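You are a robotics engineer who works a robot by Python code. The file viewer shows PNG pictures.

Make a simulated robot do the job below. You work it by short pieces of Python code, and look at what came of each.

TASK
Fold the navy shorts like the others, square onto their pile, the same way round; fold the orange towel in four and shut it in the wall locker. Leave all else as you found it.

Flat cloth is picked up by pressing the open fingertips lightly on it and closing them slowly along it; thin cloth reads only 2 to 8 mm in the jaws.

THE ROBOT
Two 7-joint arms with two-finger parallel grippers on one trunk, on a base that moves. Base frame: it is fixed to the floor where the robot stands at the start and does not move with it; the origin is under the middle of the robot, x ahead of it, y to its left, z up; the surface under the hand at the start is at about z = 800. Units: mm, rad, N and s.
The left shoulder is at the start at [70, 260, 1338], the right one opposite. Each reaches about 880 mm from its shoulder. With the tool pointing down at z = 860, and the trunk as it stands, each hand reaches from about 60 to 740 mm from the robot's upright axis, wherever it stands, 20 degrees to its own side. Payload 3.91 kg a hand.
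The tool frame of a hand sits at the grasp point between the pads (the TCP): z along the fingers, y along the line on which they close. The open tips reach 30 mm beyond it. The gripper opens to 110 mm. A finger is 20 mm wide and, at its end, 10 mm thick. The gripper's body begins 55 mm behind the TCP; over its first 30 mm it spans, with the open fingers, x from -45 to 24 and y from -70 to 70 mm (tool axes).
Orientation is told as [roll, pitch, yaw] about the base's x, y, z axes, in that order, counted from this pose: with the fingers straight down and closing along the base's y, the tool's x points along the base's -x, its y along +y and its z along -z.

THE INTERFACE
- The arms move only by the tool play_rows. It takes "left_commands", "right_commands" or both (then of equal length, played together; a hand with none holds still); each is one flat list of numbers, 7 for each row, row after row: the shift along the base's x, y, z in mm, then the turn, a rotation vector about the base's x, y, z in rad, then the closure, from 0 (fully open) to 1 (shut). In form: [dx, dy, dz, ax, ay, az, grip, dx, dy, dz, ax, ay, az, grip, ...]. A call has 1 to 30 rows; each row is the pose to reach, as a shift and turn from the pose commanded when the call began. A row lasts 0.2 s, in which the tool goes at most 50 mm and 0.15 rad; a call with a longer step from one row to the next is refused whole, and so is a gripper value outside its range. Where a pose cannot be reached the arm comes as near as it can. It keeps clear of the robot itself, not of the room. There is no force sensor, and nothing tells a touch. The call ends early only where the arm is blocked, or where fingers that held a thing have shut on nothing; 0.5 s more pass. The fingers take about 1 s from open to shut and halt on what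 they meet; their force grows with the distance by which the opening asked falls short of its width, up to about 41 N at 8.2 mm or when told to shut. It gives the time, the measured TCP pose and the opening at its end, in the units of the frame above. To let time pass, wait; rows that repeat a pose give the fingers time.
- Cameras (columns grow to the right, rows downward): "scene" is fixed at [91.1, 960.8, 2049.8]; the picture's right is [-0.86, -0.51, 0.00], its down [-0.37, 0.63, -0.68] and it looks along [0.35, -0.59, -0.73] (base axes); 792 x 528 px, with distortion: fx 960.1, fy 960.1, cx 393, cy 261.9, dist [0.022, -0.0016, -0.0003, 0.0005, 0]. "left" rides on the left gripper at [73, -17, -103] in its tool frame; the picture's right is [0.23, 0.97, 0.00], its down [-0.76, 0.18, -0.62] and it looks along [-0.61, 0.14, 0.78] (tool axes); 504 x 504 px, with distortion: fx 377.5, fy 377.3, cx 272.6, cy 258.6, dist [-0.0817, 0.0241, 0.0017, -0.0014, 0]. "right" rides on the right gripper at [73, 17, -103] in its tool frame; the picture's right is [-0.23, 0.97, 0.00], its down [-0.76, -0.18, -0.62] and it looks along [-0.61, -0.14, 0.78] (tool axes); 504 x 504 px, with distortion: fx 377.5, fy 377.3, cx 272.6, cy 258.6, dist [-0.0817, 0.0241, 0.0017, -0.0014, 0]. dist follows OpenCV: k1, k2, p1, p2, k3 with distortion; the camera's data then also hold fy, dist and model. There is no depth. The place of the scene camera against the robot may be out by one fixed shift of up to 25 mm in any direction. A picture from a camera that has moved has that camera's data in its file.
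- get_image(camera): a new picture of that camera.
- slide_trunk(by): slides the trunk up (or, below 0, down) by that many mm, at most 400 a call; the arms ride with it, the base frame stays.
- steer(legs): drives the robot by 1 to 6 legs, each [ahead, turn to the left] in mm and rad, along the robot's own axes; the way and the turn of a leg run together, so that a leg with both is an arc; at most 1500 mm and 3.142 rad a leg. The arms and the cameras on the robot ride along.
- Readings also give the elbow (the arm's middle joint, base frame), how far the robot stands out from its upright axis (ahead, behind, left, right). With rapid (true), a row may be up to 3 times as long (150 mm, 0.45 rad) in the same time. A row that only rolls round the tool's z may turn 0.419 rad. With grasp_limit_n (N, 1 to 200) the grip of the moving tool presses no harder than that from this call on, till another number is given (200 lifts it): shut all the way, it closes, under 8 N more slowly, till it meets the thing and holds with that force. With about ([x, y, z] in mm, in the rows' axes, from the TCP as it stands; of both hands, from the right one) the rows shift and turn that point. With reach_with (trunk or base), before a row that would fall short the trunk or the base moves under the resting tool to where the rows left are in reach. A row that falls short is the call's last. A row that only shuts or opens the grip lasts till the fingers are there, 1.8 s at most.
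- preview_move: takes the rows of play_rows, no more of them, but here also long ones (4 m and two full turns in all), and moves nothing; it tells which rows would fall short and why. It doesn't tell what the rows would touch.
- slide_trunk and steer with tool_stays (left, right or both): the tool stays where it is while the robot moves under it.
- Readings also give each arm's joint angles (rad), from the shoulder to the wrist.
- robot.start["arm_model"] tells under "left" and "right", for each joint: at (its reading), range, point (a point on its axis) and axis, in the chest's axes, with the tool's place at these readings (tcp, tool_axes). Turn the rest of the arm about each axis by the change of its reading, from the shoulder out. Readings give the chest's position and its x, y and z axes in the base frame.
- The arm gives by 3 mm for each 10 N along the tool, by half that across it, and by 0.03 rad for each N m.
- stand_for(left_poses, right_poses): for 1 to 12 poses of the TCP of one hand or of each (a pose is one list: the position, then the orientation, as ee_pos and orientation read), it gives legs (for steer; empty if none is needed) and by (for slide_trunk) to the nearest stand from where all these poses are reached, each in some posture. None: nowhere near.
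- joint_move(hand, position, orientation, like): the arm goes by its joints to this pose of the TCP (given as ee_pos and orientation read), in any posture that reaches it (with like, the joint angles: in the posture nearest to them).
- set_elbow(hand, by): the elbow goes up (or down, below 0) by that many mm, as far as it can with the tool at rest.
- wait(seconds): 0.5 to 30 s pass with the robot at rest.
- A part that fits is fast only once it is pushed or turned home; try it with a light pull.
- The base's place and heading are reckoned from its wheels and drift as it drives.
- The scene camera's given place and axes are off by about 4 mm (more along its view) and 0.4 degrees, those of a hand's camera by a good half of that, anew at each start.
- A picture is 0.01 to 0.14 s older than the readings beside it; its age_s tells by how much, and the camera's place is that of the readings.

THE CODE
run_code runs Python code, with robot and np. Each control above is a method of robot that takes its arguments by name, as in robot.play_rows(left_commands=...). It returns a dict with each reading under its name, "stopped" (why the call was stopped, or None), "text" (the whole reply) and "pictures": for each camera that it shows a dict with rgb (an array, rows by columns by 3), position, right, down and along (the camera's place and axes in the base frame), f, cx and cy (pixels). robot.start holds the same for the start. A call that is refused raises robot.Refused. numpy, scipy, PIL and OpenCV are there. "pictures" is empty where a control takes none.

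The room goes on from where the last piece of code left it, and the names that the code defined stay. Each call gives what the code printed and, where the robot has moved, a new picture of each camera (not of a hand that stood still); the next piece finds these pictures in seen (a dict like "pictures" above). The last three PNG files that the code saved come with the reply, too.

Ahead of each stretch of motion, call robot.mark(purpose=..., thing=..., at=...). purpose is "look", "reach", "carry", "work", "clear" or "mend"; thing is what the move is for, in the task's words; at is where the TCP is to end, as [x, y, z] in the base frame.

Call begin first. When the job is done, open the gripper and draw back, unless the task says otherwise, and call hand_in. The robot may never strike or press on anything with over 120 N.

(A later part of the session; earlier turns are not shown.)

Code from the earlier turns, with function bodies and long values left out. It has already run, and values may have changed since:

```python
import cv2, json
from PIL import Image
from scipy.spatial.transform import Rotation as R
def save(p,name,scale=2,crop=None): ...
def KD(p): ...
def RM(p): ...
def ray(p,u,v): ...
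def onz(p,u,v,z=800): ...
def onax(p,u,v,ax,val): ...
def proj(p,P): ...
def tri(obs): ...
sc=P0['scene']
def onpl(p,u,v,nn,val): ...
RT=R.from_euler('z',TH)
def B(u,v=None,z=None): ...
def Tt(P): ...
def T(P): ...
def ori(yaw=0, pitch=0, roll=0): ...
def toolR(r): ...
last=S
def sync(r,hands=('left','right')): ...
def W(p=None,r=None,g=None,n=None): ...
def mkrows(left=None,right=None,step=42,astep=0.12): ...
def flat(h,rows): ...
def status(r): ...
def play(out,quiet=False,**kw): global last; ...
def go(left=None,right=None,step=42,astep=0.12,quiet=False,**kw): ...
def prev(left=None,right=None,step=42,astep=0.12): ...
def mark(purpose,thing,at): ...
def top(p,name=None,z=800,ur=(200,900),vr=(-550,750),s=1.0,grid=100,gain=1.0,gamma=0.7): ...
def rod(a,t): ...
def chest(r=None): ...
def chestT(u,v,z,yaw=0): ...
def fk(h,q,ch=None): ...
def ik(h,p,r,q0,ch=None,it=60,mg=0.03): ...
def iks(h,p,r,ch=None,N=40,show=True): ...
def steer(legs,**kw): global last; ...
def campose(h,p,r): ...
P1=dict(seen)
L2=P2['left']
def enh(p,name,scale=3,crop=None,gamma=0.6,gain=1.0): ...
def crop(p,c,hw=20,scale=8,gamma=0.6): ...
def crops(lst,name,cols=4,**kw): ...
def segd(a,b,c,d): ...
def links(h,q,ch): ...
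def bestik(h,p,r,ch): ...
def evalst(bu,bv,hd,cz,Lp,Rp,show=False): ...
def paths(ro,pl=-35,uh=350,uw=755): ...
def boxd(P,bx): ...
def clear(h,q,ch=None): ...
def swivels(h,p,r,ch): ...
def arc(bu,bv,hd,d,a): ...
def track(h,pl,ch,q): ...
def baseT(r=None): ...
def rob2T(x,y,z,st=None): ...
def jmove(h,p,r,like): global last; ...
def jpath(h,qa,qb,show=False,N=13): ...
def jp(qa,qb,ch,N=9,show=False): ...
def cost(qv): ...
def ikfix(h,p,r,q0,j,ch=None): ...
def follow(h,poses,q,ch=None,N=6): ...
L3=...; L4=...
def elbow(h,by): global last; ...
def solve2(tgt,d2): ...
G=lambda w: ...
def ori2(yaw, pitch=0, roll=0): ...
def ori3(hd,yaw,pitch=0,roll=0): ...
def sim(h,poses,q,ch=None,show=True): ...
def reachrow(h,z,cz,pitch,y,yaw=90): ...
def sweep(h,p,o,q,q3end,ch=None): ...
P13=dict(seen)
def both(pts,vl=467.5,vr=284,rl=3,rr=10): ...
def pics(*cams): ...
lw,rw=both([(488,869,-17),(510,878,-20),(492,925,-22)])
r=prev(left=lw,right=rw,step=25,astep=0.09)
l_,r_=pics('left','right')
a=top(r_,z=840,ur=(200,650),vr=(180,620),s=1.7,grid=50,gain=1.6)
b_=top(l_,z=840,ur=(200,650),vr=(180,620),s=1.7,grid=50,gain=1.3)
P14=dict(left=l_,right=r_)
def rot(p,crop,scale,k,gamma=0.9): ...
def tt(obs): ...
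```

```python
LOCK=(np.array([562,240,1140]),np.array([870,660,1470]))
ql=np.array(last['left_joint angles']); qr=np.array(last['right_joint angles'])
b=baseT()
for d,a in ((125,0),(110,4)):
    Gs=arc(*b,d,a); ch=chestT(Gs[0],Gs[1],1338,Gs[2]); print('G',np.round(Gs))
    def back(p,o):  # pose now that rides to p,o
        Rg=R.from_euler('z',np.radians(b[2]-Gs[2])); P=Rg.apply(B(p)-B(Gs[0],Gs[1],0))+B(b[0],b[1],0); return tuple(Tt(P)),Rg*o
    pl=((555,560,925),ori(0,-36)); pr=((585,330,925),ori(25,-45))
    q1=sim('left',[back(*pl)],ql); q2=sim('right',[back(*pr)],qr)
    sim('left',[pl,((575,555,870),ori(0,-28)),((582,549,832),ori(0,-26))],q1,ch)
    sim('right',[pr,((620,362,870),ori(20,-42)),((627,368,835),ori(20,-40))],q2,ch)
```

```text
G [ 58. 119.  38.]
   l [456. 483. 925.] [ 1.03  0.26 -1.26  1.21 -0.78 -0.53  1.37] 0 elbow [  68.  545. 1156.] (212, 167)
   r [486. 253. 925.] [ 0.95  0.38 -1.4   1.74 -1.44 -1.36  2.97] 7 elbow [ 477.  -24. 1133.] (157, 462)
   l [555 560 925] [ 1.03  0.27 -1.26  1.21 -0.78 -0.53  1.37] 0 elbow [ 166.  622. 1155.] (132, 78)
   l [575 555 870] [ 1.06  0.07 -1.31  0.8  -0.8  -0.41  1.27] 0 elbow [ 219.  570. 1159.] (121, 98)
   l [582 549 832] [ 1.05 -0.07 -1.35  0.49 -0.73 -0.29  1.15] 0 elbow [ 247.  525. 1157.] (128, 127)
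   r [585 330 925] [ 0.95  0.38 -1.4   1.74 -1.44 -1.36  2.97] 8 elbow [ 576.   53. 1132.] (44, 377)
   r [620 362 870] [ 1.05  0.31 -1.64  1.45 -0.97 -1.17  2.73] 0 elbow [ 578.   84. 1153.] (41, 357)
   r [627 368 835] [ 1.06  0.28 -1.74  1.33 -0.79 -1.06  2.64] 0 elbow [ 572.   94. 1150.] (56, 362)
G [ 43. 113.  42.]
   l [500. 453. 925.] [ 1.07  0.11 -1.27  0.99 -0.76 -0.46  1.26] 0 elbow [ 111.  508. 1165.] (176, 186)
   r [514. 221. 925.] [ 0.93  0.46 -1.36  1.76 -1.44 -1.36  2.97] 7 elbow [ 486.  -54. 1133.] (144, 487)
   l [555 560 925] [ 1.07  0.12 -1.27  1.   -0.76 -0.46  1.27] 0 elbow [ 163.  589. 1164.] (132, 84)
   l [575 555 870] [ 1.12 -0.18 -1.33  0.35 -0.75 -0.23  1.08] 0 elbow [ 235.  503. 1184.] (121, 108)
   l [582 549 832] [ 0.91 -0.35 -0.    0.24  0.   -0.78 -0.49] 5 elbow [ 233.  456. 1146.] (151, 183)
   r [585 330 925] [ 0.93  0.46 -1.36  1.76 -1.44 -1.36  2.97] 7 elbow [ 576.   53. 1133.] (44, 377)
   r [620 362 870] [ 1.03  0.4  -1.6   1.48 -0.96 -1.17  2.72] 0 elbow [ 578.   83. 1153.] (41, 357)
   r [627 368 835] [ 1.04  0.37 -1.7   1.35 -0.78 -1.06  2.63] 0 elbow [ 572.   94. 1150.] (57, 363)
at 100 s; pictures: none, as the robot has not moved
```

```python
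for d,a,cz in ((80,0,1170),(80,0,1120),(60,-4,1150)):
    Gs=arc(*b,d,a); ch=chestT(Gs[0],Gs[1],cz,Gs[2]); print('G',np.round(Gs),cz)
    for h,ps in (('left',[((555,560,905),ori(0,-45)),((575,555,865),ori(0,-35)),((580,549,832),ori(0,-30))]),('right',[((590,335,900),ori(20,-52)),((620,362,865),ori(20,-45)),((627,368,835),ori(20,-45))])):
        for s in ([1.3,0.2,-1.9,1.2,-0.8,-0.4,2.0],[1.0,0.2,-1.0,1.2,-0.8,-0.8,1.4]):
            q,a_,b_=ik(h,B(ps[-1][0]),ps[-1][1],s,ch); sim(h,ps[::-1],q,ch); print()
```

```text
G [22. 91. 38.] 1170
   l [580 549 832] [ 1.47  0.06 -1.82  0.9  -0.79 -0.04  1.79] 0 elbow [ 220.  564. 1123.] (138, 137)
   l [575 555 865] [ 1.5   0.16 -1.78  1.08 -0.75 -0.12  1.82] 0 elbow [ 197.  594. 1136.] (146, 110)
   l [555 560 905] [ 1.51  0.33 -1.74  1.37 -0.62 -0.29  1.84] 0 elbow [ 150.  639. 1142.] (171, 74)

   l [580 549 832] [ 1.19  0.03 -0.98  0.78 -1.05 -0.57  1.2 ] 0 elbow [ 208.  549. 1044.] (155, 131)
   l [575 555 865] [ 1.17  0.11 -0.94  0.97 -1.06 -0.6   1.26] 0 elbow [ 187.  572. 1038.] (153, 112)
   l [555 560 905] [ 1.09  0.25 -0.88  1.3  -1.01 -0.64  1.32] 0 elbow [ 142.  604. 1015.] (171, 104)

   r [627 368 835] [ 1.24  0.28 -1.45  1.48 -1.44 -1.1   2.97] 1 elbow [ 561.   88. 1053.] (97, 350)
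   r [620 362 865] [ 1.29  0.31 -1.46  1.53 -1.44 -1.04  2.97] 23 elbow [ 571.   80. 1072.] (75, 351)
   r [590 335 900] [ 1.23  0.41 -1.41  1.75 -1.44 -1.22  2.97] 69 elbow [ 580.   41. 1056.] (85, 395)

   r [627 368 835] [ 0.76  0.24 -0.72  1.58 -0.96 -1.56  1.91] 0 elbow [494.  42. 915.] (153, 379)
   r [620 362 865] [ 0.68  0.15 -0.51  1.66 -1.04 -1.69  1.78] 0 elbow [466.  56. 896.] (138, 372)
   r [590 335 900] [ 0.6   0.14 -0.47  1.9  -1.05 -1.83  1.74] 0 elbow [445.  43. 874.] (143, 393)

G [22. 91. 38.] 1120
   l [580 549 832] [ 1.55  0.08 -1.78  0.97 -0.88 -0.04  1.83] 0 elbow [ 217.  572. 1104.] (138, 136)
   l [575 555 865] [ 1.58  0.17 -1.74  1.13 -0.84 -0.11  1.86] 0 elbow [ 195.  599. 1117.] (146, 110)
   l [555 560 905] [ 1.58  0.34 -1.69  1.41 -0.73 -0.26  1.89] 0 elbow [ 148.  642. 1121.] (171, 77)

   l [580 549 832] [ 1.24  0.04 -0.91  0.83 -1.18 -0.62  1.28] 0 elbow [ 212.  555. 1017.] (153, 129)
   l [575 555 865] [ 1.23  0.1  -0.87  1.   -1.2  -0.64  1.34] 0 elbow [ 195.  575. 1012.] (152, 110)
   l [555 560 905] [ 1.15  0.23 -0.8   1.31 -1.17 -0.67  1.41] 0 elbow [155. 605. 988.] (171, 101)

   r [627 368 835] [ 1.35  0.3  -1.49  1.52 -1.44 -0.98  2.97] 25 elbow [ 574.   85. 1042.] (102, 354)
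   r [620 362 865] [ 1.42  0.33 -1.5   1.57 -1.44 -0.91  2.97] 44 elbow [ 582.   77. 1066.] (76, 354)
   r [590 335 900] [ 1.38  0.44 -1.45  1.79 -1.44 -1.06  2.97] 89 elbow [ 595.   37. 1056.] (78, 399)

   r [627 368 835] [ 0.71  0.04 -0.34  1.6  -1.34 -1.76  1.9 ] 0 elbow [453.  91. 854.] (164, 379)
   r [620 362 865] [ 0.68 -0.08 -0.16  1.69 -1.33 -1.89  1.7 ] 0 elbow [421. 115. 845.] (152, 372)
   r [590 335 900] [ 0.59 -0.1  -0.16  1.95 -1.26 -1.98  1.57] 0 elbow [394. 107. 824.] (157, 393)

G [ 7. 78. 34.] 1150
   l [580 549 832] [ 1.5   0.15 -1.81  0.94 -0.82 -0.03  1.81] 0 elbow [ 219.  565. 1117.] (138, 138)
   l [575 555 865] [ 1.53  0.25 -1.77  1.11 -0.78 -0.11  1.84] 0 elbow [ 196.  593. 1130.] (146, 112)
   l [555 560 905] [ 1.54  0.42 -1.73  1.39 -0.65 -0.26  1.85] 0 elbow [ 148.  636. 1136.] (171, 78)

   l [580 549 832] [ 1.21  0.11 -0.93  0.8  -1.1  -0.59  1.22] 0 elbow [ 210.  549. 1033.] (154, 131)
   l [575 555 865] [ 1.19  0.19 -0.88  0.99 -1.12 -0.61  1.29] 0 elbow [ 190.  570. 1028.] (153, 111)
   l [555 560 905] [ 1.11  0.32 -0.82  1.3  -1.07 -0.64  1.35] 0 elbow [ 146.  601. 1005.] (171, 103)

   r [627 368 835] [ 1.38  0.17 -1.62  1.35 -1.27 -0.94  2.89] 0 elbow [ 536.   80. 1077.] (93, 358)
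   r [620 362 865] [ 1.39  0.17 -1.52  1.41 -1.44 -0.96  2.97] 1 elbow [ 539.   78. 1083.] (76, 351)
   r [590 335 900] [ 1.36  0.27 -1.48  1.62 -1.44 -1.11  2.97] 50 elbow [ 553.   44. 1073.] (84, 389)

   r [627 368 835] [ 0.87  0.16 -0.81  1.44 -0.9  -1.49  1.86] 0 elbow [482.  38. 924.] (153, 379)
   r [620 362 865] [ 0.81  0.09 -0.61  1.52 -1.   -1.62  1.78] 0 elbow [463.  49. 909.] (135, 372)
   r [590 335 900] [ 0.72  0.08 -0.55  1.77 -1.04 -1.78  1.75] 0 elbow [442.  37. 882.] (141, 393)
at 100 s; pictures: none, as the robot has not moved
```

```python
def oriL(lean_dir,lean,yaw):  # fingers lean by 'lean' deg toward table direction lean_dir; yaw about the tool
    return RT*R.from_euler('z',np.radians(lean_dir))*R.from_euler('y',np.radians(-lean))*R.from_euler('z',np.radians(yaw-lean_dir))
def handpts(h,p,r):
    s=-1 if h=='left' else 1; pts=[]
    for x in (-45,24):
        for y in (-70,70):
            for z in (-55,-85): pts.append((x,y,z))
    for x in (-62,40):
        for y in (-40,40): pts.append((x,y,-125))
    for x in (52,100):
        for y in (-22,22):
            for z in (-82,-128): pts.append((x,y+17*s,z))
    return np.array([Tt(B(p)+toolR(r)@np.array(q,float)) for q in pts])
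PILE=(np.array([255,240,800]),np.array([548,540,868]))
def handclear(h,p,r):
    P=handpts(h,p,r); return dict(pile=round(boxd(P,PILE).min()),lock=round(boxd(P,LOCK).min()),z=round(P[:,2].min()),umax=round(P[:,0].max()))
for ld,le in ((20,28),(30,32),(30,40),(15,35),(45,35)):
    o=oriL(ld,le,180+ld); tip=np.array([638,372,806.]); p=tip-Tt(toolR(o)[:,2])*30+np.array([0,0,10*np.sin(np.radians(le))])
    print(ld,le,np.round(p),handclear('right',p,o))
    sim('right',[((530,300,915),oriL(ld,le,135+ld/2)),(p+[-15,-8,60],o),(p,o)],qr)
```

```text
20 28 [625. 367. 837.] {'pile': 0, 'lock': 143, 'z': 865, 'umax': 685}
   r [530 300 915] [ 1.59  0.07 -2.38  1.47 -0.85 -0.39  1.14] 0 elbow [ 476.  108. 1323.] (114, 392)
   r [610. 359. 897.] [ 1.49 -0.07 -2.54  0.91 -0.68 -0.04 -0.02] 0 elbow [ 441.  143. 1283.] (64, 334)
   r [625. 367. 837.] [ 1.21 -0.17 -2.54  0.35 -0.65  0.13 -0.24] 0 elbow [ 389.  152. 1185.] (96, 342)
30 32 [624. 364. 837.] {'pile': 0, 'lock': 142, 'z': 860, 'umax': 680}
   r [530 300 915] [ 1.6   0.11 -2.42  1.55 -0.73 -0.52  1.06] 0 elbow [ 485.   96. 1325.] (115, 412)
   r [609. 356. 897.] [ 1.51  0.   -2.54  1.06 -0.56 -0.19 -0.16] 0 elbow [ 460.  125. 1292.] (63, 357)
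   r [624. 364. 837.] [ 1.31 -0.06 -2.54  0.69 -0.5  -0.08 -0.29] 0 elbow [ 431.  131. 1216.] (83, 368)
30 40 [621. 362. 835.] {'pile': 0, 'lock': 142, 'z': 849, 'umax': 661}
   r [530 300 915] [ 1.58  0.07 -2.47  1.59 -0.73 -0.7   1.15] 0 elbow [ 477.  107. 1320.] (129, 420)
   r [606. 354. 895.] [ 1.5   0.01 -2.54  1.14 -0.54 -0.41 -0.13] 0 elbow [ 462.  121. 1287.] (81, 372)
   r [621. 362. 835.] [ 1.31 -0.03 -2.54  0.82 -0.46 -0.32 -0.26] 0 elbow [ 438.  124. 1216.] (95, 387)
15 35 [621. 368. 836.] {'pile': 0, 'lock': 141, 'z': 856, 'umax': 665}
   r [530 300 915] [ 1.57  0.01 -2.4   1.46 -0.95 -0.5   1.28] 0 elbow [ 461.  127. 1315.] (131, 386)
   r [606. 360. 896.] [ 1.47 -0.1  -2.54  0.94 -0.75 -0.19  0.11] 0 elbow [ 431.  152. 1276.] (91, 335)
   r [621. 368. 836.] [ 1.22 -0.18 -2.54  0.45 -0.68 -0.07 -0.1 ] 0 elbow [ 387.  155. 1188.] (116, 343)
45 35 [626. 360. 836.] {'pile': 0, 'lock': 141, 'z': 856, 'umax': 678}
   r [530 300 915] [ 1.61  0.19 -2.48  1.62 -0.47 -0.59  0.83] 0 elbow [ 503.   69. 1329.] (106, 421)
   r [611. 352. 896.] [ 1.52  0.11 -2.54  1.16 -0.36 -0.26 -0.46] 0 elbow [ 485.   93. 1295.] (45, 380)
   r [626. 360. 836.] [ 1.33  0.05 -2.54  0.85 -0.3  -0.15 -0.55] 0 elbow [ 460.  102. 1226.] (68, 399)
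at 100 s; pictures: none, as the robot has not moved
```

```python
for d,a in ((0,0),(30,0),(0,5),(25,4)):
  Gs=arc(*b,d,a); ch=chestT(Gs[0],Gs[1],1338,Gs[2])
  for ld,le in ((0,28),(5,31)):
    o=oriL(ld,le,180+ld); tip=np.array([640,372,806.]); p=tip-Tt(toolR(o)[:,2])*30+np.array([0,0,10*np.sin(np.radians(le))])
    print(d,a,ld,le,np.round(p),handclear('right',p,o))
    sim('right',[((530,300,915),oriL(ld,le,135+ld/2)),(p+[-30,-8,50],o),(p,o)],qr,ch)
```

```text
0 0 0 28 [626. 372. 837.] {'pile': 12, 'lock': 143, 'z': 865, 'umax': 676}
   r [530 300 915] [ 1.56 -0.02 -2.35  1.32 -1.04 -0.27  1.3 ] 0 elbow [ 452.  136. 1311.] (126, 357)
   r [596. 364. 887.] [ 1.37 -0.22 -2.54  0.58 -0.9   0.1   0.2 ] 0 elbow [ 390.  175. 1240.] (93, 300)
   r [626. 372. 837.] [ 1.13 -0.29 -2.54  0.08 -0.86  0.23 -0.04] 39 elbow [ 344.  170. 1163.] (109, 323)
0 0 5 31 [625. 371. 837.] {'pile': 4, 'lock': 142, 'z': 861, 'umax': 671}
   r [530 300 915] [ 1.56 -0.02 -2.37  1.37 -1.02 -0.35  1.31] 0 elbow [ 453.  135. 1311.] (130, 366)
   r [595. 363. 887.] [ 1.41 -0.18 -2.54  0.74 -0.85 -0.03  0.21] 0 elbow [ 404.  169. 1254.] (101, 312)
   r [625. 371. 837.] [ 1.11 -0.29 -2.54  0.06 -0.81  0.16 -0.12] 26 elbow [ 340.  168. 1156.] (118, 328)
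30 0 0 28 [626. 372. 837.] {'pile': 12, 'lock': 143, 'z': 865, 'umax': 676}
   r [530 300 915] [ 1.56 -0.01 -2.33  1.45 -1.09 -0.33  1.4 ] 0 elbow [ 480.  150. 1314.] (107, 352)
   r [596. 364. 887.] [ 1.46 -0.17 -2.54  0.88 -0.89 -0.01  0.37] 0 elbow [ 435.  186. 1272.] (88, 297)
   r [626. 372. 837.] [ 1.19 -0.25 -2.54  0.28 -0.86  0.13  0.05] 6 elbow [ 385.  187. 1179.] (101, 302)
30 0 5 31 [625. 371. 837.] {'pile': 4, 'lock': 142, 'z': 861, 'umax': 671}
   r [530 300 915] [ 1.56 -0.01 -2.35  1.49 -1.08 -0.42  1.41] 0 elbow [ 480.  150. 1314.] (110, 360)
   r [595. 363. 887.] [ 1.47 -0.15 -2.54  0.98 -0.86 -0.13  0.34] 0 elbow [ 442.  182. 1277.] (96, 308)
   r [625. 371. 837.] [ 1.24 -0.21 -2.54  0.49 -0.81 -0.01  0.08] 0 elbow [ 406.  181. 1196.] (102, 310)
0 5 0 28 [626. 372. 837.] {'pile': 12, 'lock': 143, 'z': 865, 'umax': 676}
   r [530 300 915] [ 1.57  0.09 -2.35  1.43 -1.06 -0.32  1.37] 0 elbow [ 472.  148. 1316.] (112, 353)
   r [596. 364. 887.] [ 1.45 -0.08 -2.54  0.85 -0.87  0.01  0.34] 0 elbow [ 426.  185. 1268.] (89, 298)
   r [626. 372. 837.] [ 1.13 -0.21 -2.54  0.09 -0.86  0.23 -0.02] 11 elbow [ 355.  188. 1158.] (109, 307)
0 5 5 31 [625. 371. 837.] {'pile': 4, 'lock': 142, 'z': 861, 'umax': 671}
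   r [530 300 915] [ 1.57  0.09 -2.37  1.48 -1.05 -0.4   1.38] 0 elbow [ 472.  148. 1316.] (115, 362)
   r [595. 363. 887.] [ 1.47 -0.06 -2.54  0.95 -0.85 -0.11  0.32] 0 elbow [ 433.  181. 1275.] (97, 309)
   r [625. 371. 837.] [ 1.22 -0.14 -2.54  0.39 -0.79  0.05  0.05] 0 elbow [ 389.  182. 1186.] (109, 312)
25 4 0 28 [626. 372. 837.] {'pile': 12, 'lock': 143, 'z': 865, 'umax': 676}
   r [530 300 915] [ 1.57  0.08 -2.34  1.51 -1.1  -0.36  1.44] 0 elbow [ 491.  158. 1317.] (97, 350)
   r [596. 364. 887.] [ 1.49 -0.08 -2.54  1.   -0.88 -0.06  0.43] 0 elbow [ 450.  194. 1282.] (86, 295)
   r [626. 372. 837.] [ 1.27 -0.13 -2.54  0.52 -0.84  0.06  0.18] 0 elbow [ 417.  194. 1203.] (92, 296)
25 4 5 31 [625. 371. 837.] {'pile': 4, 'lock': 142, 'z': 861, 'umax': 671}
   r [530 300 915] [ 1.57  0.07 -2.36  1.56 -1.09 -0.44  1.45] 0 elbow [ 490.  159. 1316.] (100, 358)
   r [595. 363. 887.] [ 1.5  -0.06 -2.54  1.07 -0.86 -0.17  0.39] 0 elbow [ 455.  190. 1286.] (94, 305)
   r [625. 371. 837.] [ 1.31 -0.1  -2.54  0.68 -0.79 -0.07  0.19] 0 elbow [ 433.  188. 1216.] (91, 308)
at 100 s; pictures: none, as the robot has not moved
```

```python
lw=[W((420,455,960),ori2(-65,-18),G(80)),W((235,400,1080),ori(5,-10),G(110))]
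rw=[W((490,290,935),oriL(10,25,118),G(50)),W((535,305,925),oriL(0,29,178),G(44))]
sim('left',[((420,455,960),ori2(-65,-18)),((235,400,1080),ori(5,-10))],ql)
r=prev(left=lw,right=rw)
if 'every row' in r['text']:
    mark('reach','orange towel',(535,305,925)); go(left=lw,right=rw); print(clear('left',last['left_joint angles']),clear('right',last['right_joint angles']))
    l_,r_=pics('left','right')
    top(l_,'a.png',z=845,ur=(200,650),vr=(180,620),s=2.2,grid=50,gain=1.4)
```

```text
l [420 455 960] [ 1.35  0.17 -1.62  1.23 -1.11 -0.29  0.76] 0 elbow [ 124.  543. 1254.] (191, 173)
   l [ 235  400 1080] [ 1.64  0.37 -1.64  2.18 -1.44 -0.14  2.8 ] 0 elbow [  75.  598. 1362.] (332, 149)
16 rows; every row is in reach
left tcp [ 234.3  401.3 1080. ] ypr [ 5.2 -9.9 -0.1] w 110.0 elbow [  74.2  591.5 1408. ] q [1.782, 0.347, -1.85, 2.183, -1.23, -0.117, 2.812]
right tcp [534.1 306.1 925.1] ypr [177.7  29.2  -1.1] w 43.6 elbow [ 458.2  127.1 1300. ] q [1.517, 0.014, -2.215, 1.279, -1.145, -0.344, 0.476]
t 105.0 base [-46.9, 36.0, 0.805] chest z 1338.9 stopped None
(333, 154) (121, 349)
at 105 s; pictures: scene, right, left, a.png
```

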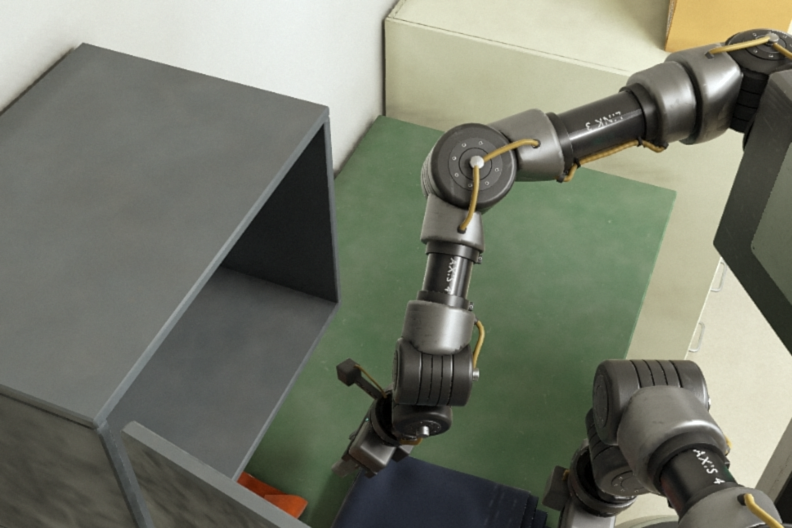

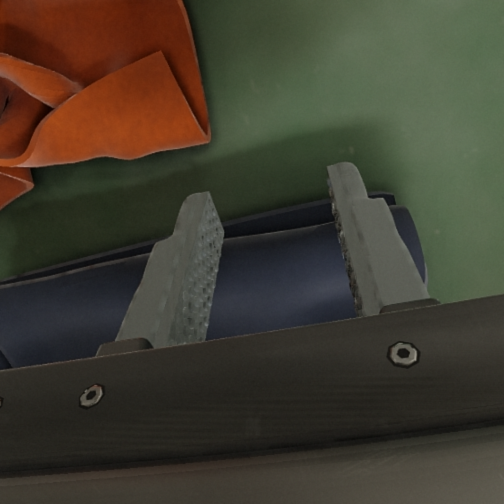

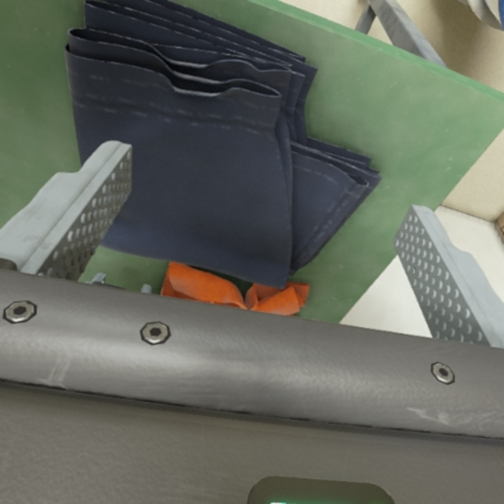

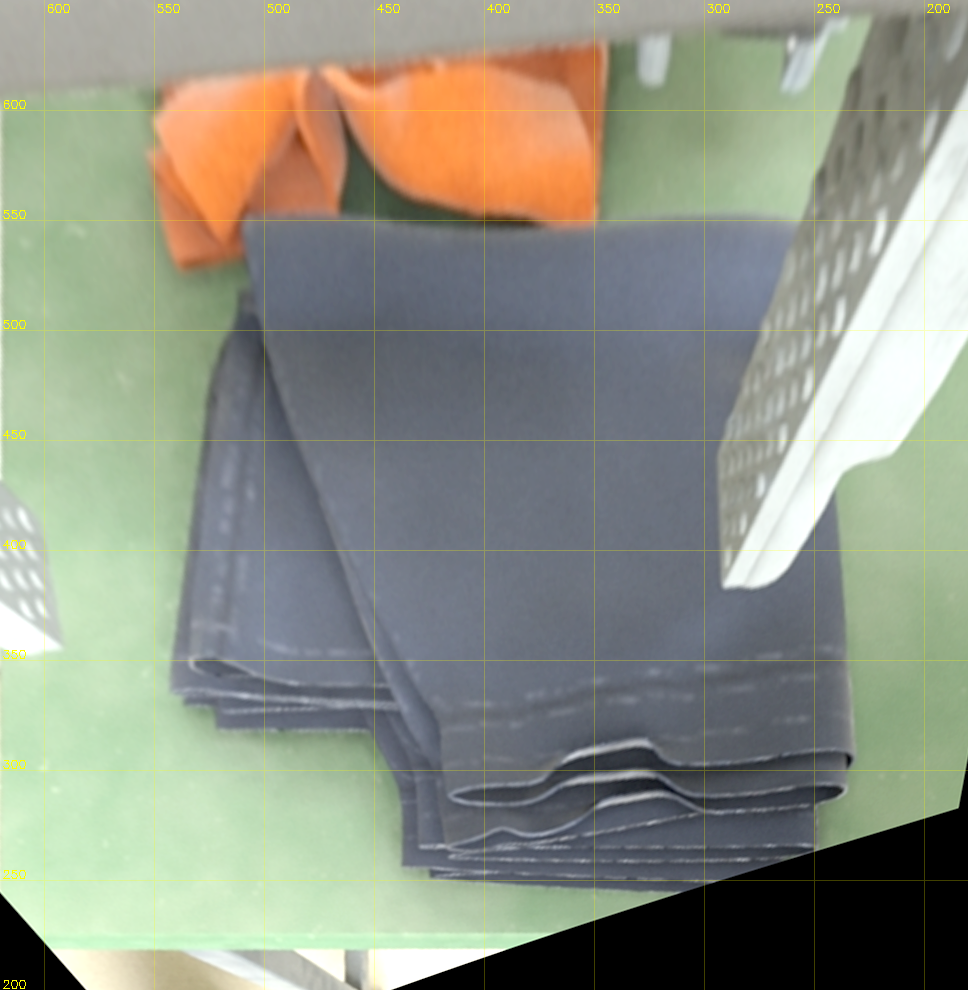

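```python
P15=dict(left=l_,right=r_)
print('flap tip',tt([(r_,163,52),(P14['right'],155,190)]),'fold corner',tt([(r_,210,140),(P14['right'],212,172)]))
mark('reach','orange towel',(540,360,925))
r=steer([[25,float(np.radians(4))]]); print(clear('left',last['left_joint angles']),clear('right',last['right_joint angles']))
r2,=pics('right')
top(r2,'a.png',z=815,ur=(520,760),vr=(260,520),s=3.5,grid=20,gain=1.4)
```

```text
flap tip ([652.8, 362.2, 816.1], [0.2, 0.2]) fold corner ([595.2, 348.2, 809.5], [0.1, 0.1])
left tcp [ 226.5  434.6 1080.3] ypr [  9.2 -10.   -0.1] w 110.0 elbow [  54.4  614.6 1407. ] q [1.782, 0.349, -1.85, 2.185, -1.23, -0.119, 2.812]
right tcp [533.3 360.8 925.5] ypr [-178.3   29.2   -1.1] w 43.6 elbow [ 470.6  177.9 1300. ] q [1.515, 0.014, -2.215, 1.278, -1.145, -0.344, 0.475]
t 106.5 base [-32.4, 54.1, 0.879] chest z 1338.9 stopped None
base T [-24.2  58.2   0. ] 42.055102162602424
(341, 154) (105, 303)
at 107 s; pictures: scene, right, left, a.png
```

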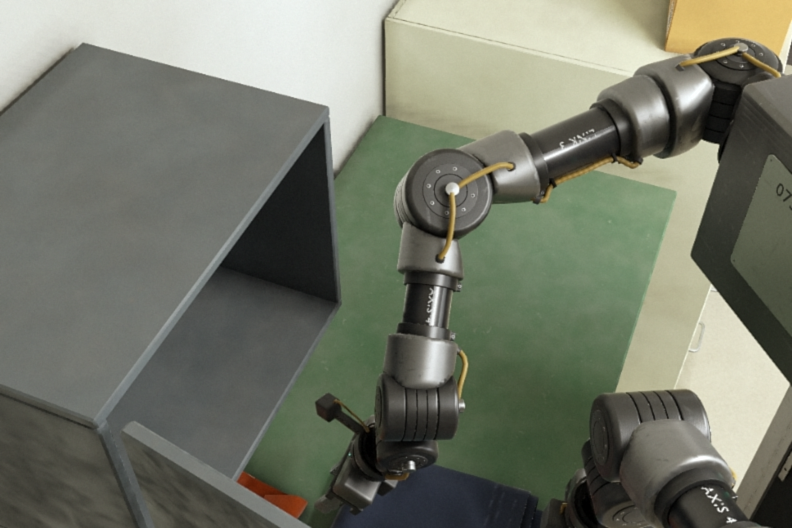

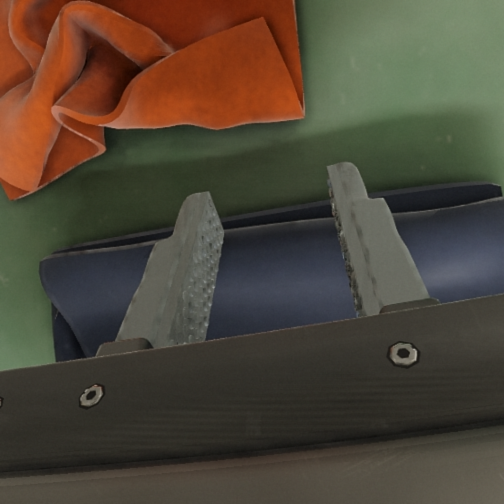

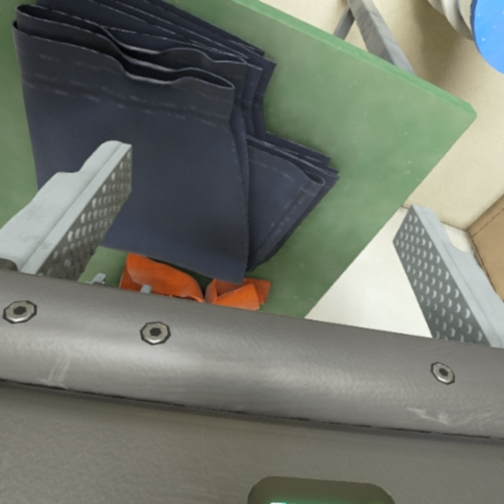

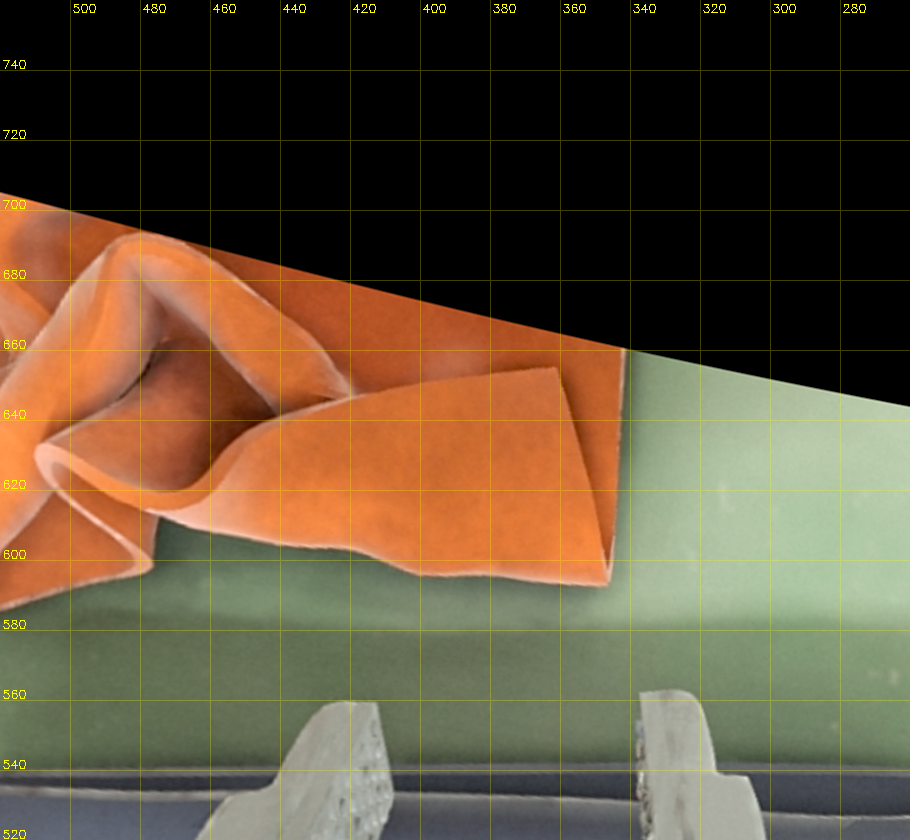

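```python
oT=RT*R.from_euler('x',np.radians(-3))*RT.inv()*oriL(0,29,180)
rw=[W((590,368,900),oT),W((622,374,860),n=2),W((629,374.5,839),n=3)]
r=prev(right=rw); q=sim('right',[((590,368,900),oT),((622,374,860),oT),((629,374.5,839),oT)],np.array(last['right_joint angles']))
print(handclear('right',(590,368,900),oT),handclear('right',(629,374,839),oT))
if 'every row' in r['text']:
    mark('reach','orange towel',(629,374,839)); go(right=rw,step=30); print(clear('right',last['right_joint angles']))
```

```text
7 rows; every row is in reach
   r [590 368 900] [ 1.43 -0.05 -2.29  0.9  -1.08 -0.18  0.24] 0 elbow [ 450.  189. 1267.] (85, 277)
   r [622 374 860] [ 1.28 -0.14 -2.4   0.47 -0.97 -0.01  0.05] 0 elbow [ 411.  200. 1210.] (83, 277)
   r [629. 374. 839.] [ 1.15 -0.23 -2.54  0.18 -0.91  0.16 -0.01] 6 elbow [ 374.  202. 1167.] (105, 289)
{'pile': 55, 'lock': 78, 'z': 923, 'umax': 638} {'pile': 15, 'lock': 139, 'z': 862, 'umax': 677}
left tcp [ 225.7  435.9 1080.1] ypr [  9.2 -10.   -0.2] w 110.0 elbow [  54.2  613.6 1407. ] q [1.784, 0.349, -1.85, 2.187, -1.232, -0.117, 2.812]
right tcp [629.1 374.8 839.1] ypr [-178.3   29.     3.4] w 43.4 elbow [ 407.5  188.1 1177.1] q [1.117, -0.101, -1.48, 0.192, -0.84, -0.637, -0.754]
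t 109.3 base [-32.5, 54.0, 0.879] chest z 1338.4 stopped None
(65, 302)
at 109 s; pictures: scene, right
```

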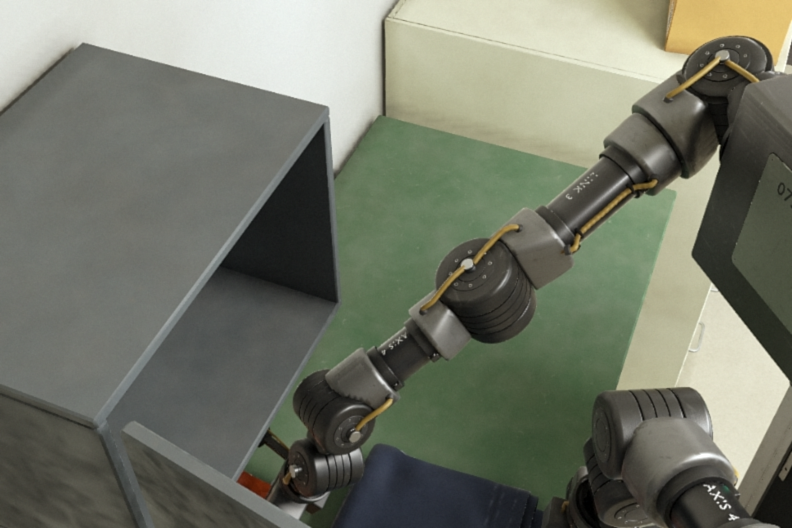

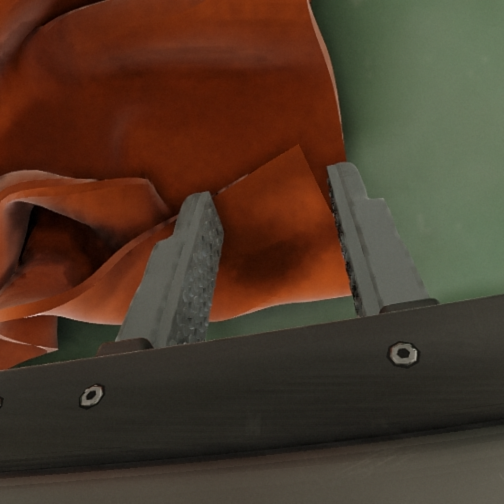

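```python
mark('work','orange towel',(629,392,838))
go(right=[W((629,374.5,836.8),n=1),W((629,388,837),g=G(16),n=5),W((629,392,837.5),g=1,n=2),W(n=2)])
ra,=pics('right')
go(right=[W((622,375,872),oriL(0,34,180),n=3)]); print(clear('right',last['right_joint angles']))
enh(ra,'a.png',2,None,0.8,1.3)
```

```text
left tcp [ 226.4  435.2 1080.3] ypr [  9.2 -10.   -0.1] w 110.0 elbow [  54.2  613.6 1408. ] q [1.784, 0.349, -1.85, 2.187, -1.23, -0.117, 2.812]
right tcp [629.5 392.1 838.3] ypr [-178.4   29.     3.3] w 7.6 elbow [ 406.6  182.2 1167. ] q [1.054, -0.101, -1.073, 0.202, -0.541, -0.901, -1.206]
t 111.3 base [-32.5, 54.0, 0.879] chest z 1338.9 stopped None
left tcp [ 227.   435.6 1080. ] ypr [ 9.2 -9.9 -0.1] w 110.0 elbow [  54.4  614.6 1408. ] q [1.782, 0.349, -1.85, 2.187, -1.23, -0.119, 2.812]
right tcp [622.7 375.8 871.6] ypr [-179.9   33.8    0.3] w 7.6 elbow [ 457.4  115.1 1145. ] q [0.998, 0.124, -1.14, 0.771, -0.836, -1.129, -0.798]
t 112.4 base [-32.5, 54.0, 0.879] chest z 1339.3 stopped None
(59, 303)
at 113 s; pictures: scene, right, a.png
```

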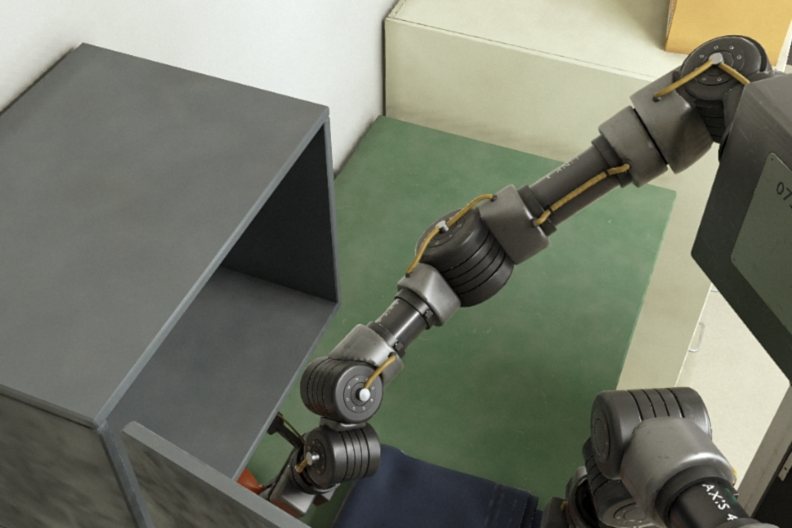

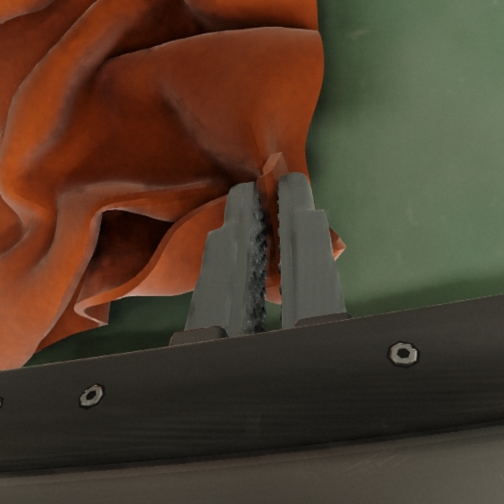

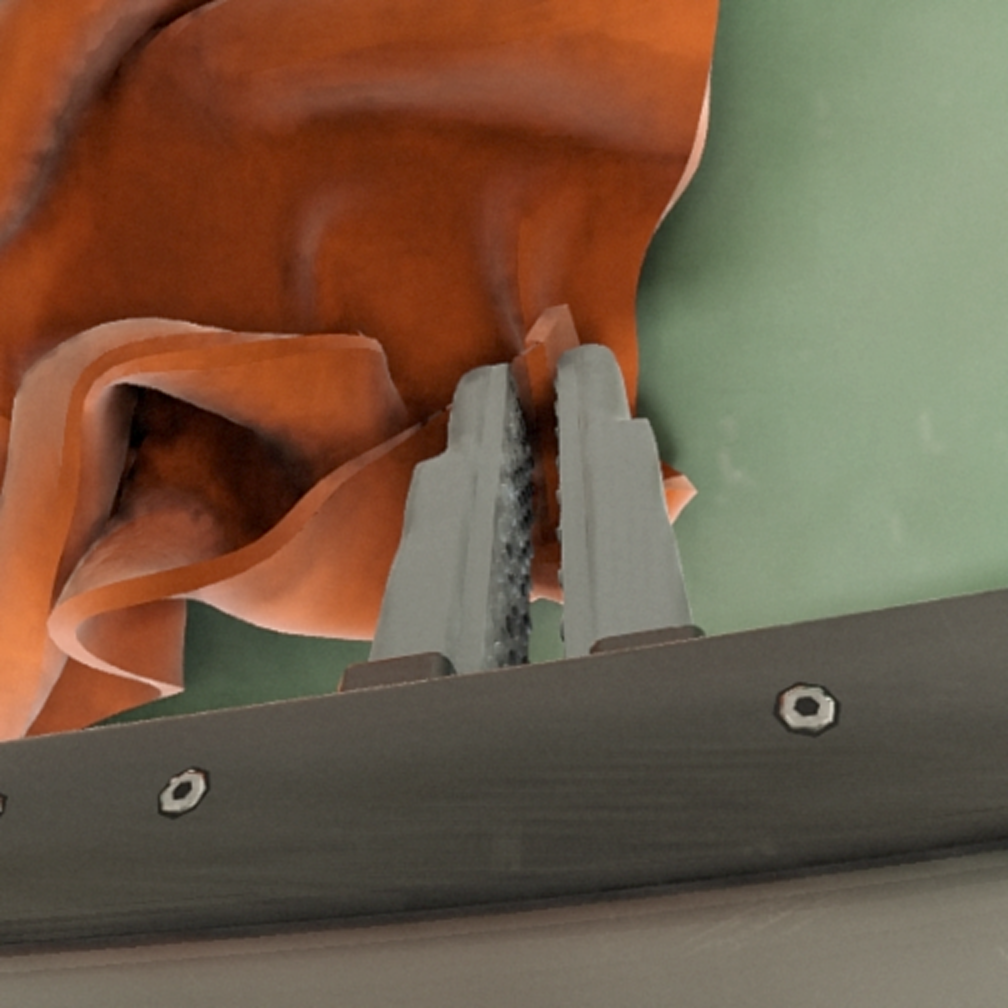

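```python
ps=[((628,310,862),oriL(10,43,190)),((650,215,868),oriL(25,43,205))]
q=sim('right',ps,np.array(last['right_joint angles'])); print([handclear('right',*p) for p in ps])
rw=[W(*p) for p in ps]; r=prev(right=rw,step=30)
if 'every row' in r['text']:
    mark('carry','orange towel',(650,215,868)); go(right=rw,step=30); print(clear('right',last['right_joint angles']))
    P,Rm,pts,_=fk('right',last['right_joint angles']); print(np.round([T(x) for x in pts[3:6]]))
```

```text
r [628 310 862] [ 0.95  0.4  -1.4   1.23 -0.71 -1.17 -0.75] 0 elbow [ 502.   22. 1133.] (86, 396)
   r [650 215 868] [ 1.03  0.74 -1.7   1.57 -0.41 -0.97 -0.96] 0 elbow [ 548.  -91. 1182.] (148, 508)
[{'pile': 4, 'lock': 116, 'z': 872, 'umax': 652}, {'pile': 13, 'lock': 113, 'z': 878, 'umax': 682}]
7 rows; every row is in reach
left tcp [ 226.8  436.3 1079.8] ypr [ 9.2 -9.9 -0.2] w 110.0 elbow [  54.2  613.6 1408. ] q [1.782, 0.349, -1.85, 2.187, -1.23, -0.119, 2.812]
right tcp [650.  216.6 867.4] ypr [-155.1   42.8    0. ] w 7.4 elbow [ 547.7  -90.1 1180. ] q [1.026, 0.738, -1.689, 1.564, -0.421, -0.967, -0.953]
t 114.6 base [-32.5, 54.0, 0.879] chest z 1339.3 stopped None
(146, 507)
[[ 548.  -90. 1181.]
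 [ 552.  114. 1064.]
 [ 532.  162. 1007.]]
at 115 s; pictures: scene, right
```

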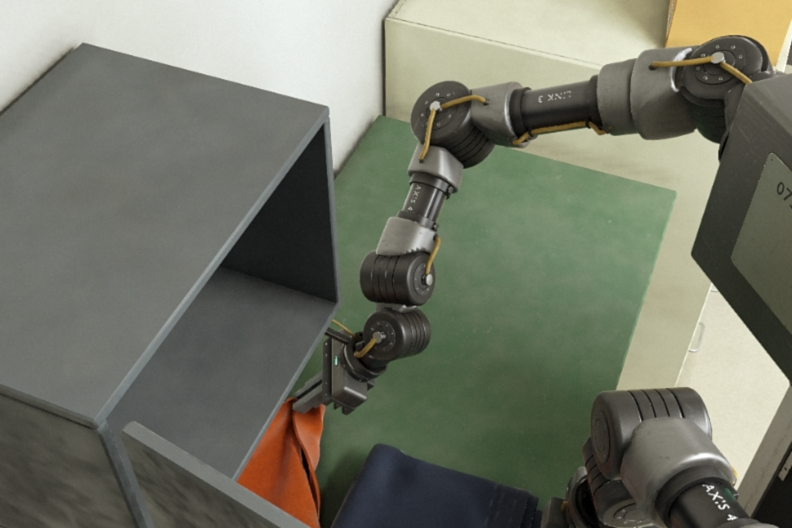

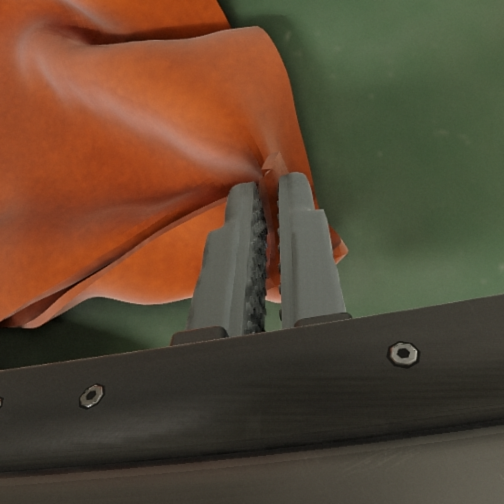

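```python
b=baseT(); H=arc(*b,-100,-42); print(H)
for s in np.linspace(0,1,7):
    st=arc(*b,-100*s,-42*s); ch=chestT(st[0],st[1],1338,st[2]); print(np.round(T(fk('right',last['right_joint angles'],ch)[0])),clear('left',last['left_joint angles'],ch),clear('right',last['right_joint angles'],ch))
mark('carry','orange towel',(489,-311,868))
r=steer([[-100,float(np.radians(-42))]])
s_,=pics('scene'); top(s_,'a.png',z=805,ur=(220,880),vr=(-520,420),s=1.5,grid=50,gamma=0.9)
```

```text
(np.float64(-115.60441903296432), np.float64(23.001748648583522), np.float64(0.055102162602422226))
[648. 217. 866.] (343, 155) (147, 507)
[649. 123. 866.] (312, 136) (209, 585)
[639.  30. 866.] (287, 149) (275, 662)
[618. -61. 866.] (268, 178) (345, 737)
[ 586. -148.  866.] (254, 213) (418, 811)
[ 543. -232.  866.] (252, 253) (491, 883)
[ 490. -309.  866.] (249, 299) (563, 951)
left tcp [ 321.4  134.9 1079.6] ypr [-32.8 -10.   -0.1] w 110.0 elbow [ 312.6  382.8 1407. ] q [1.78, 0.349, -1.85, 2.187, -1.232, -0.12, 2.812]
right tcp [ 489.3 -311.4  867.2] ypr [163.   43.1   0. ] w 7.2 elbow [ 208.1 -471.  1181. ] q [1.026, 0.738, -1.695, 1.566, -0.407, -0.969, -0.962]
t 117.8 base [-120.0, 1.0, 0.142] chest z 1339.3 stopped None
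base T [-118.6   18.3    0. ] -0.17188733853924712
at 118 s; pictures: scene, right, left, a.png
```

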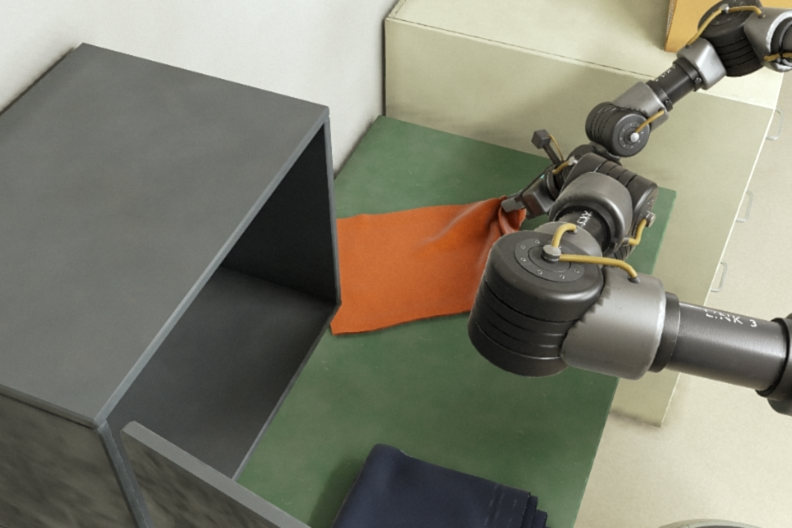

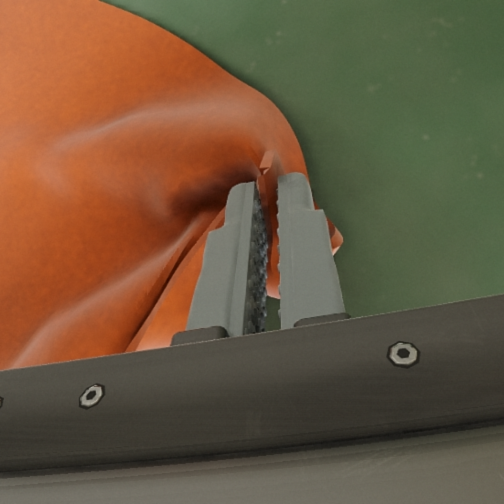

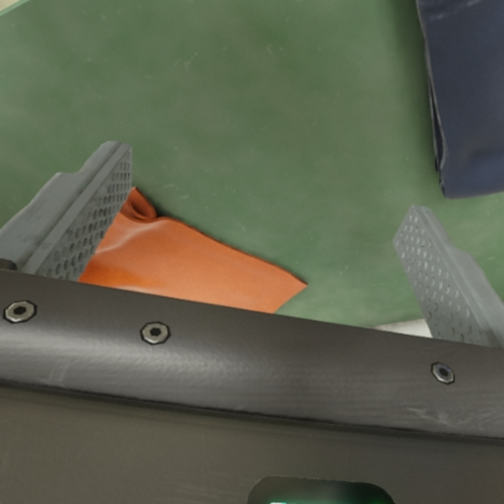

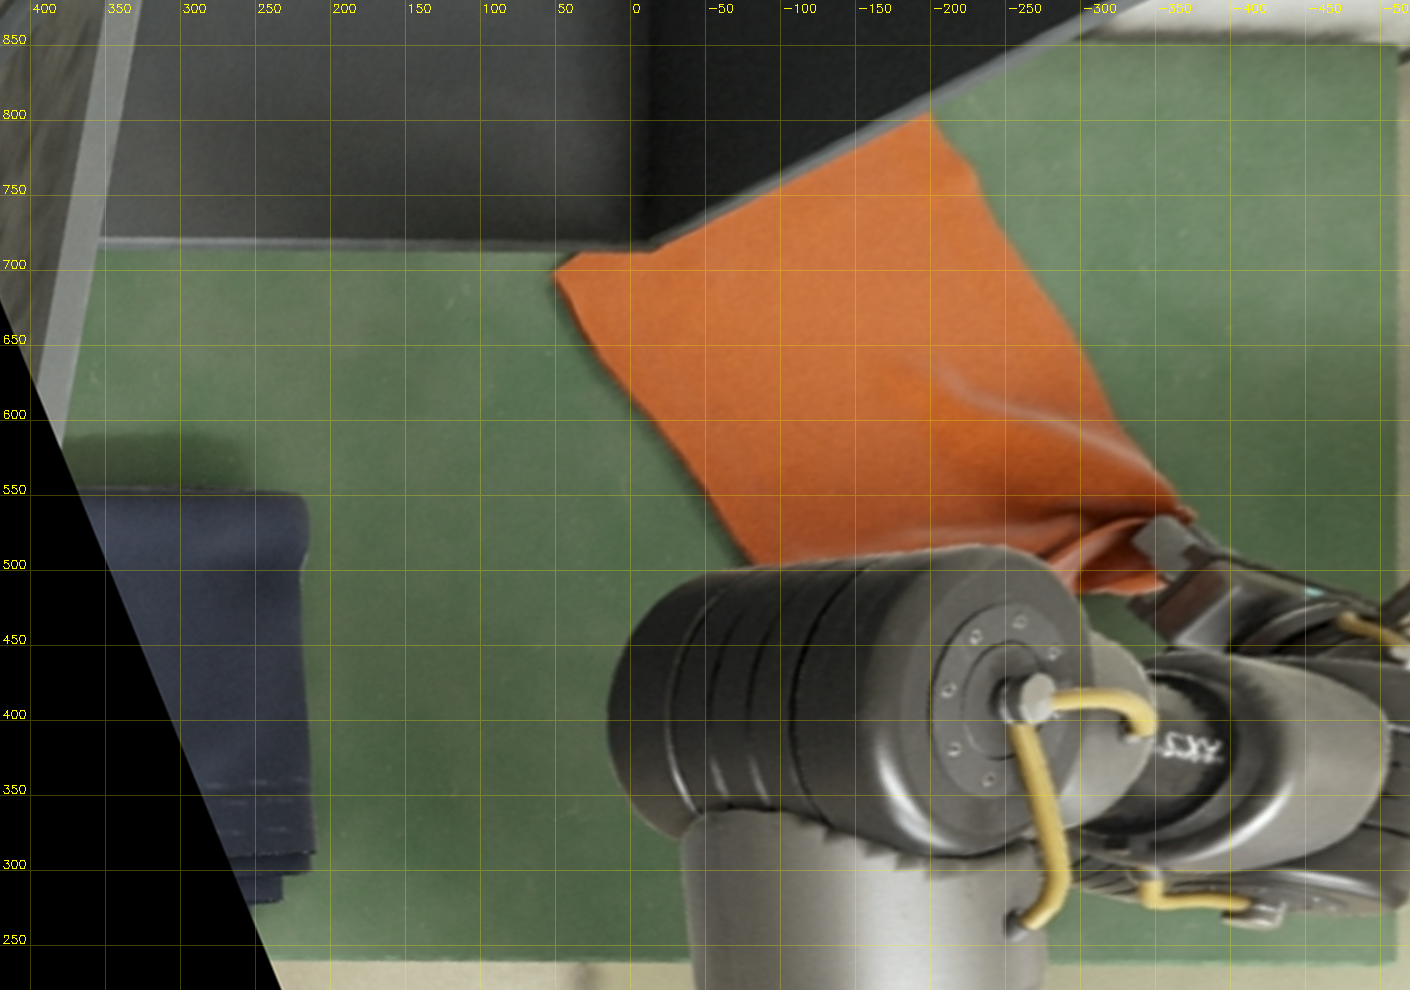

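```python
ps=[((465,-312,842),oriL(-10,40,170)),((440,-322,848),oriL(-10,35,170)),((400,-320,960),oriL(0,22,180))]
q=sim('right',ps,np.array(last['right_joint angles']))
rw=[W(*ps[0],n=3),W(*ps[1],G(60),n=5),W(*ps[2])]
lw=[W(),W(),W((300,200,1080),ori(-32,-10))]
r=prev(right=rw,step=30)
if 'every row' in r['text']:
    mark('clear','orange towel',ps[2][0]); go(right=rw,step=30)
    s_,r_,l_=pics('scene','right','left')
    top(r_,'a.png',z=808,ur=(220,620),vr=(-480,20),s=2,grid=50,gamma=0.9)
```

```text
r [ 465 -312  842] [ 1.02  0.78 -1.78  1.58 -0.29 -0.86 -1.08] 0 elbow [ 198. -482. 1180.] (593, 972)
   r [ 440 -322  848] [ 1.03  0.83 -1.74  1.65 -0.46 -0.83 -0.99] 0 elbow [ 189. -497. 1190.] (605, 972)
   r [ 400 -320  960] [ 1.28  0.93 -1.63  1.93 -1.1  -0.57 -0.71] 0 elbow [ 192. -525. 1266.] (601, 972)
12 rows; every row is in reach
left tcp [ 321.2  134.4 1079.6] ypr [-32.8  -9.9  -0.1] w 110.0 elbow [ 312.6  382.8 1407. ] q [1.78, 0.349, -1.85, 2.187, -1.232, -0.12, 2.812]
right tcp [ 400.1 -320.7  960.2] ypr [179.8  22.    0. ] w 59.8 elbow [ 193.3 -524.4 1268. ] q [1.29, 0.934, -1.648, 1.93, -1.089, -0.571, -0.696]
t 120.8 base [-120.0, 1.0, 0.142] chest z 1339.5 stopped None
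at 121 s; pictures: scene, right, a.png
```

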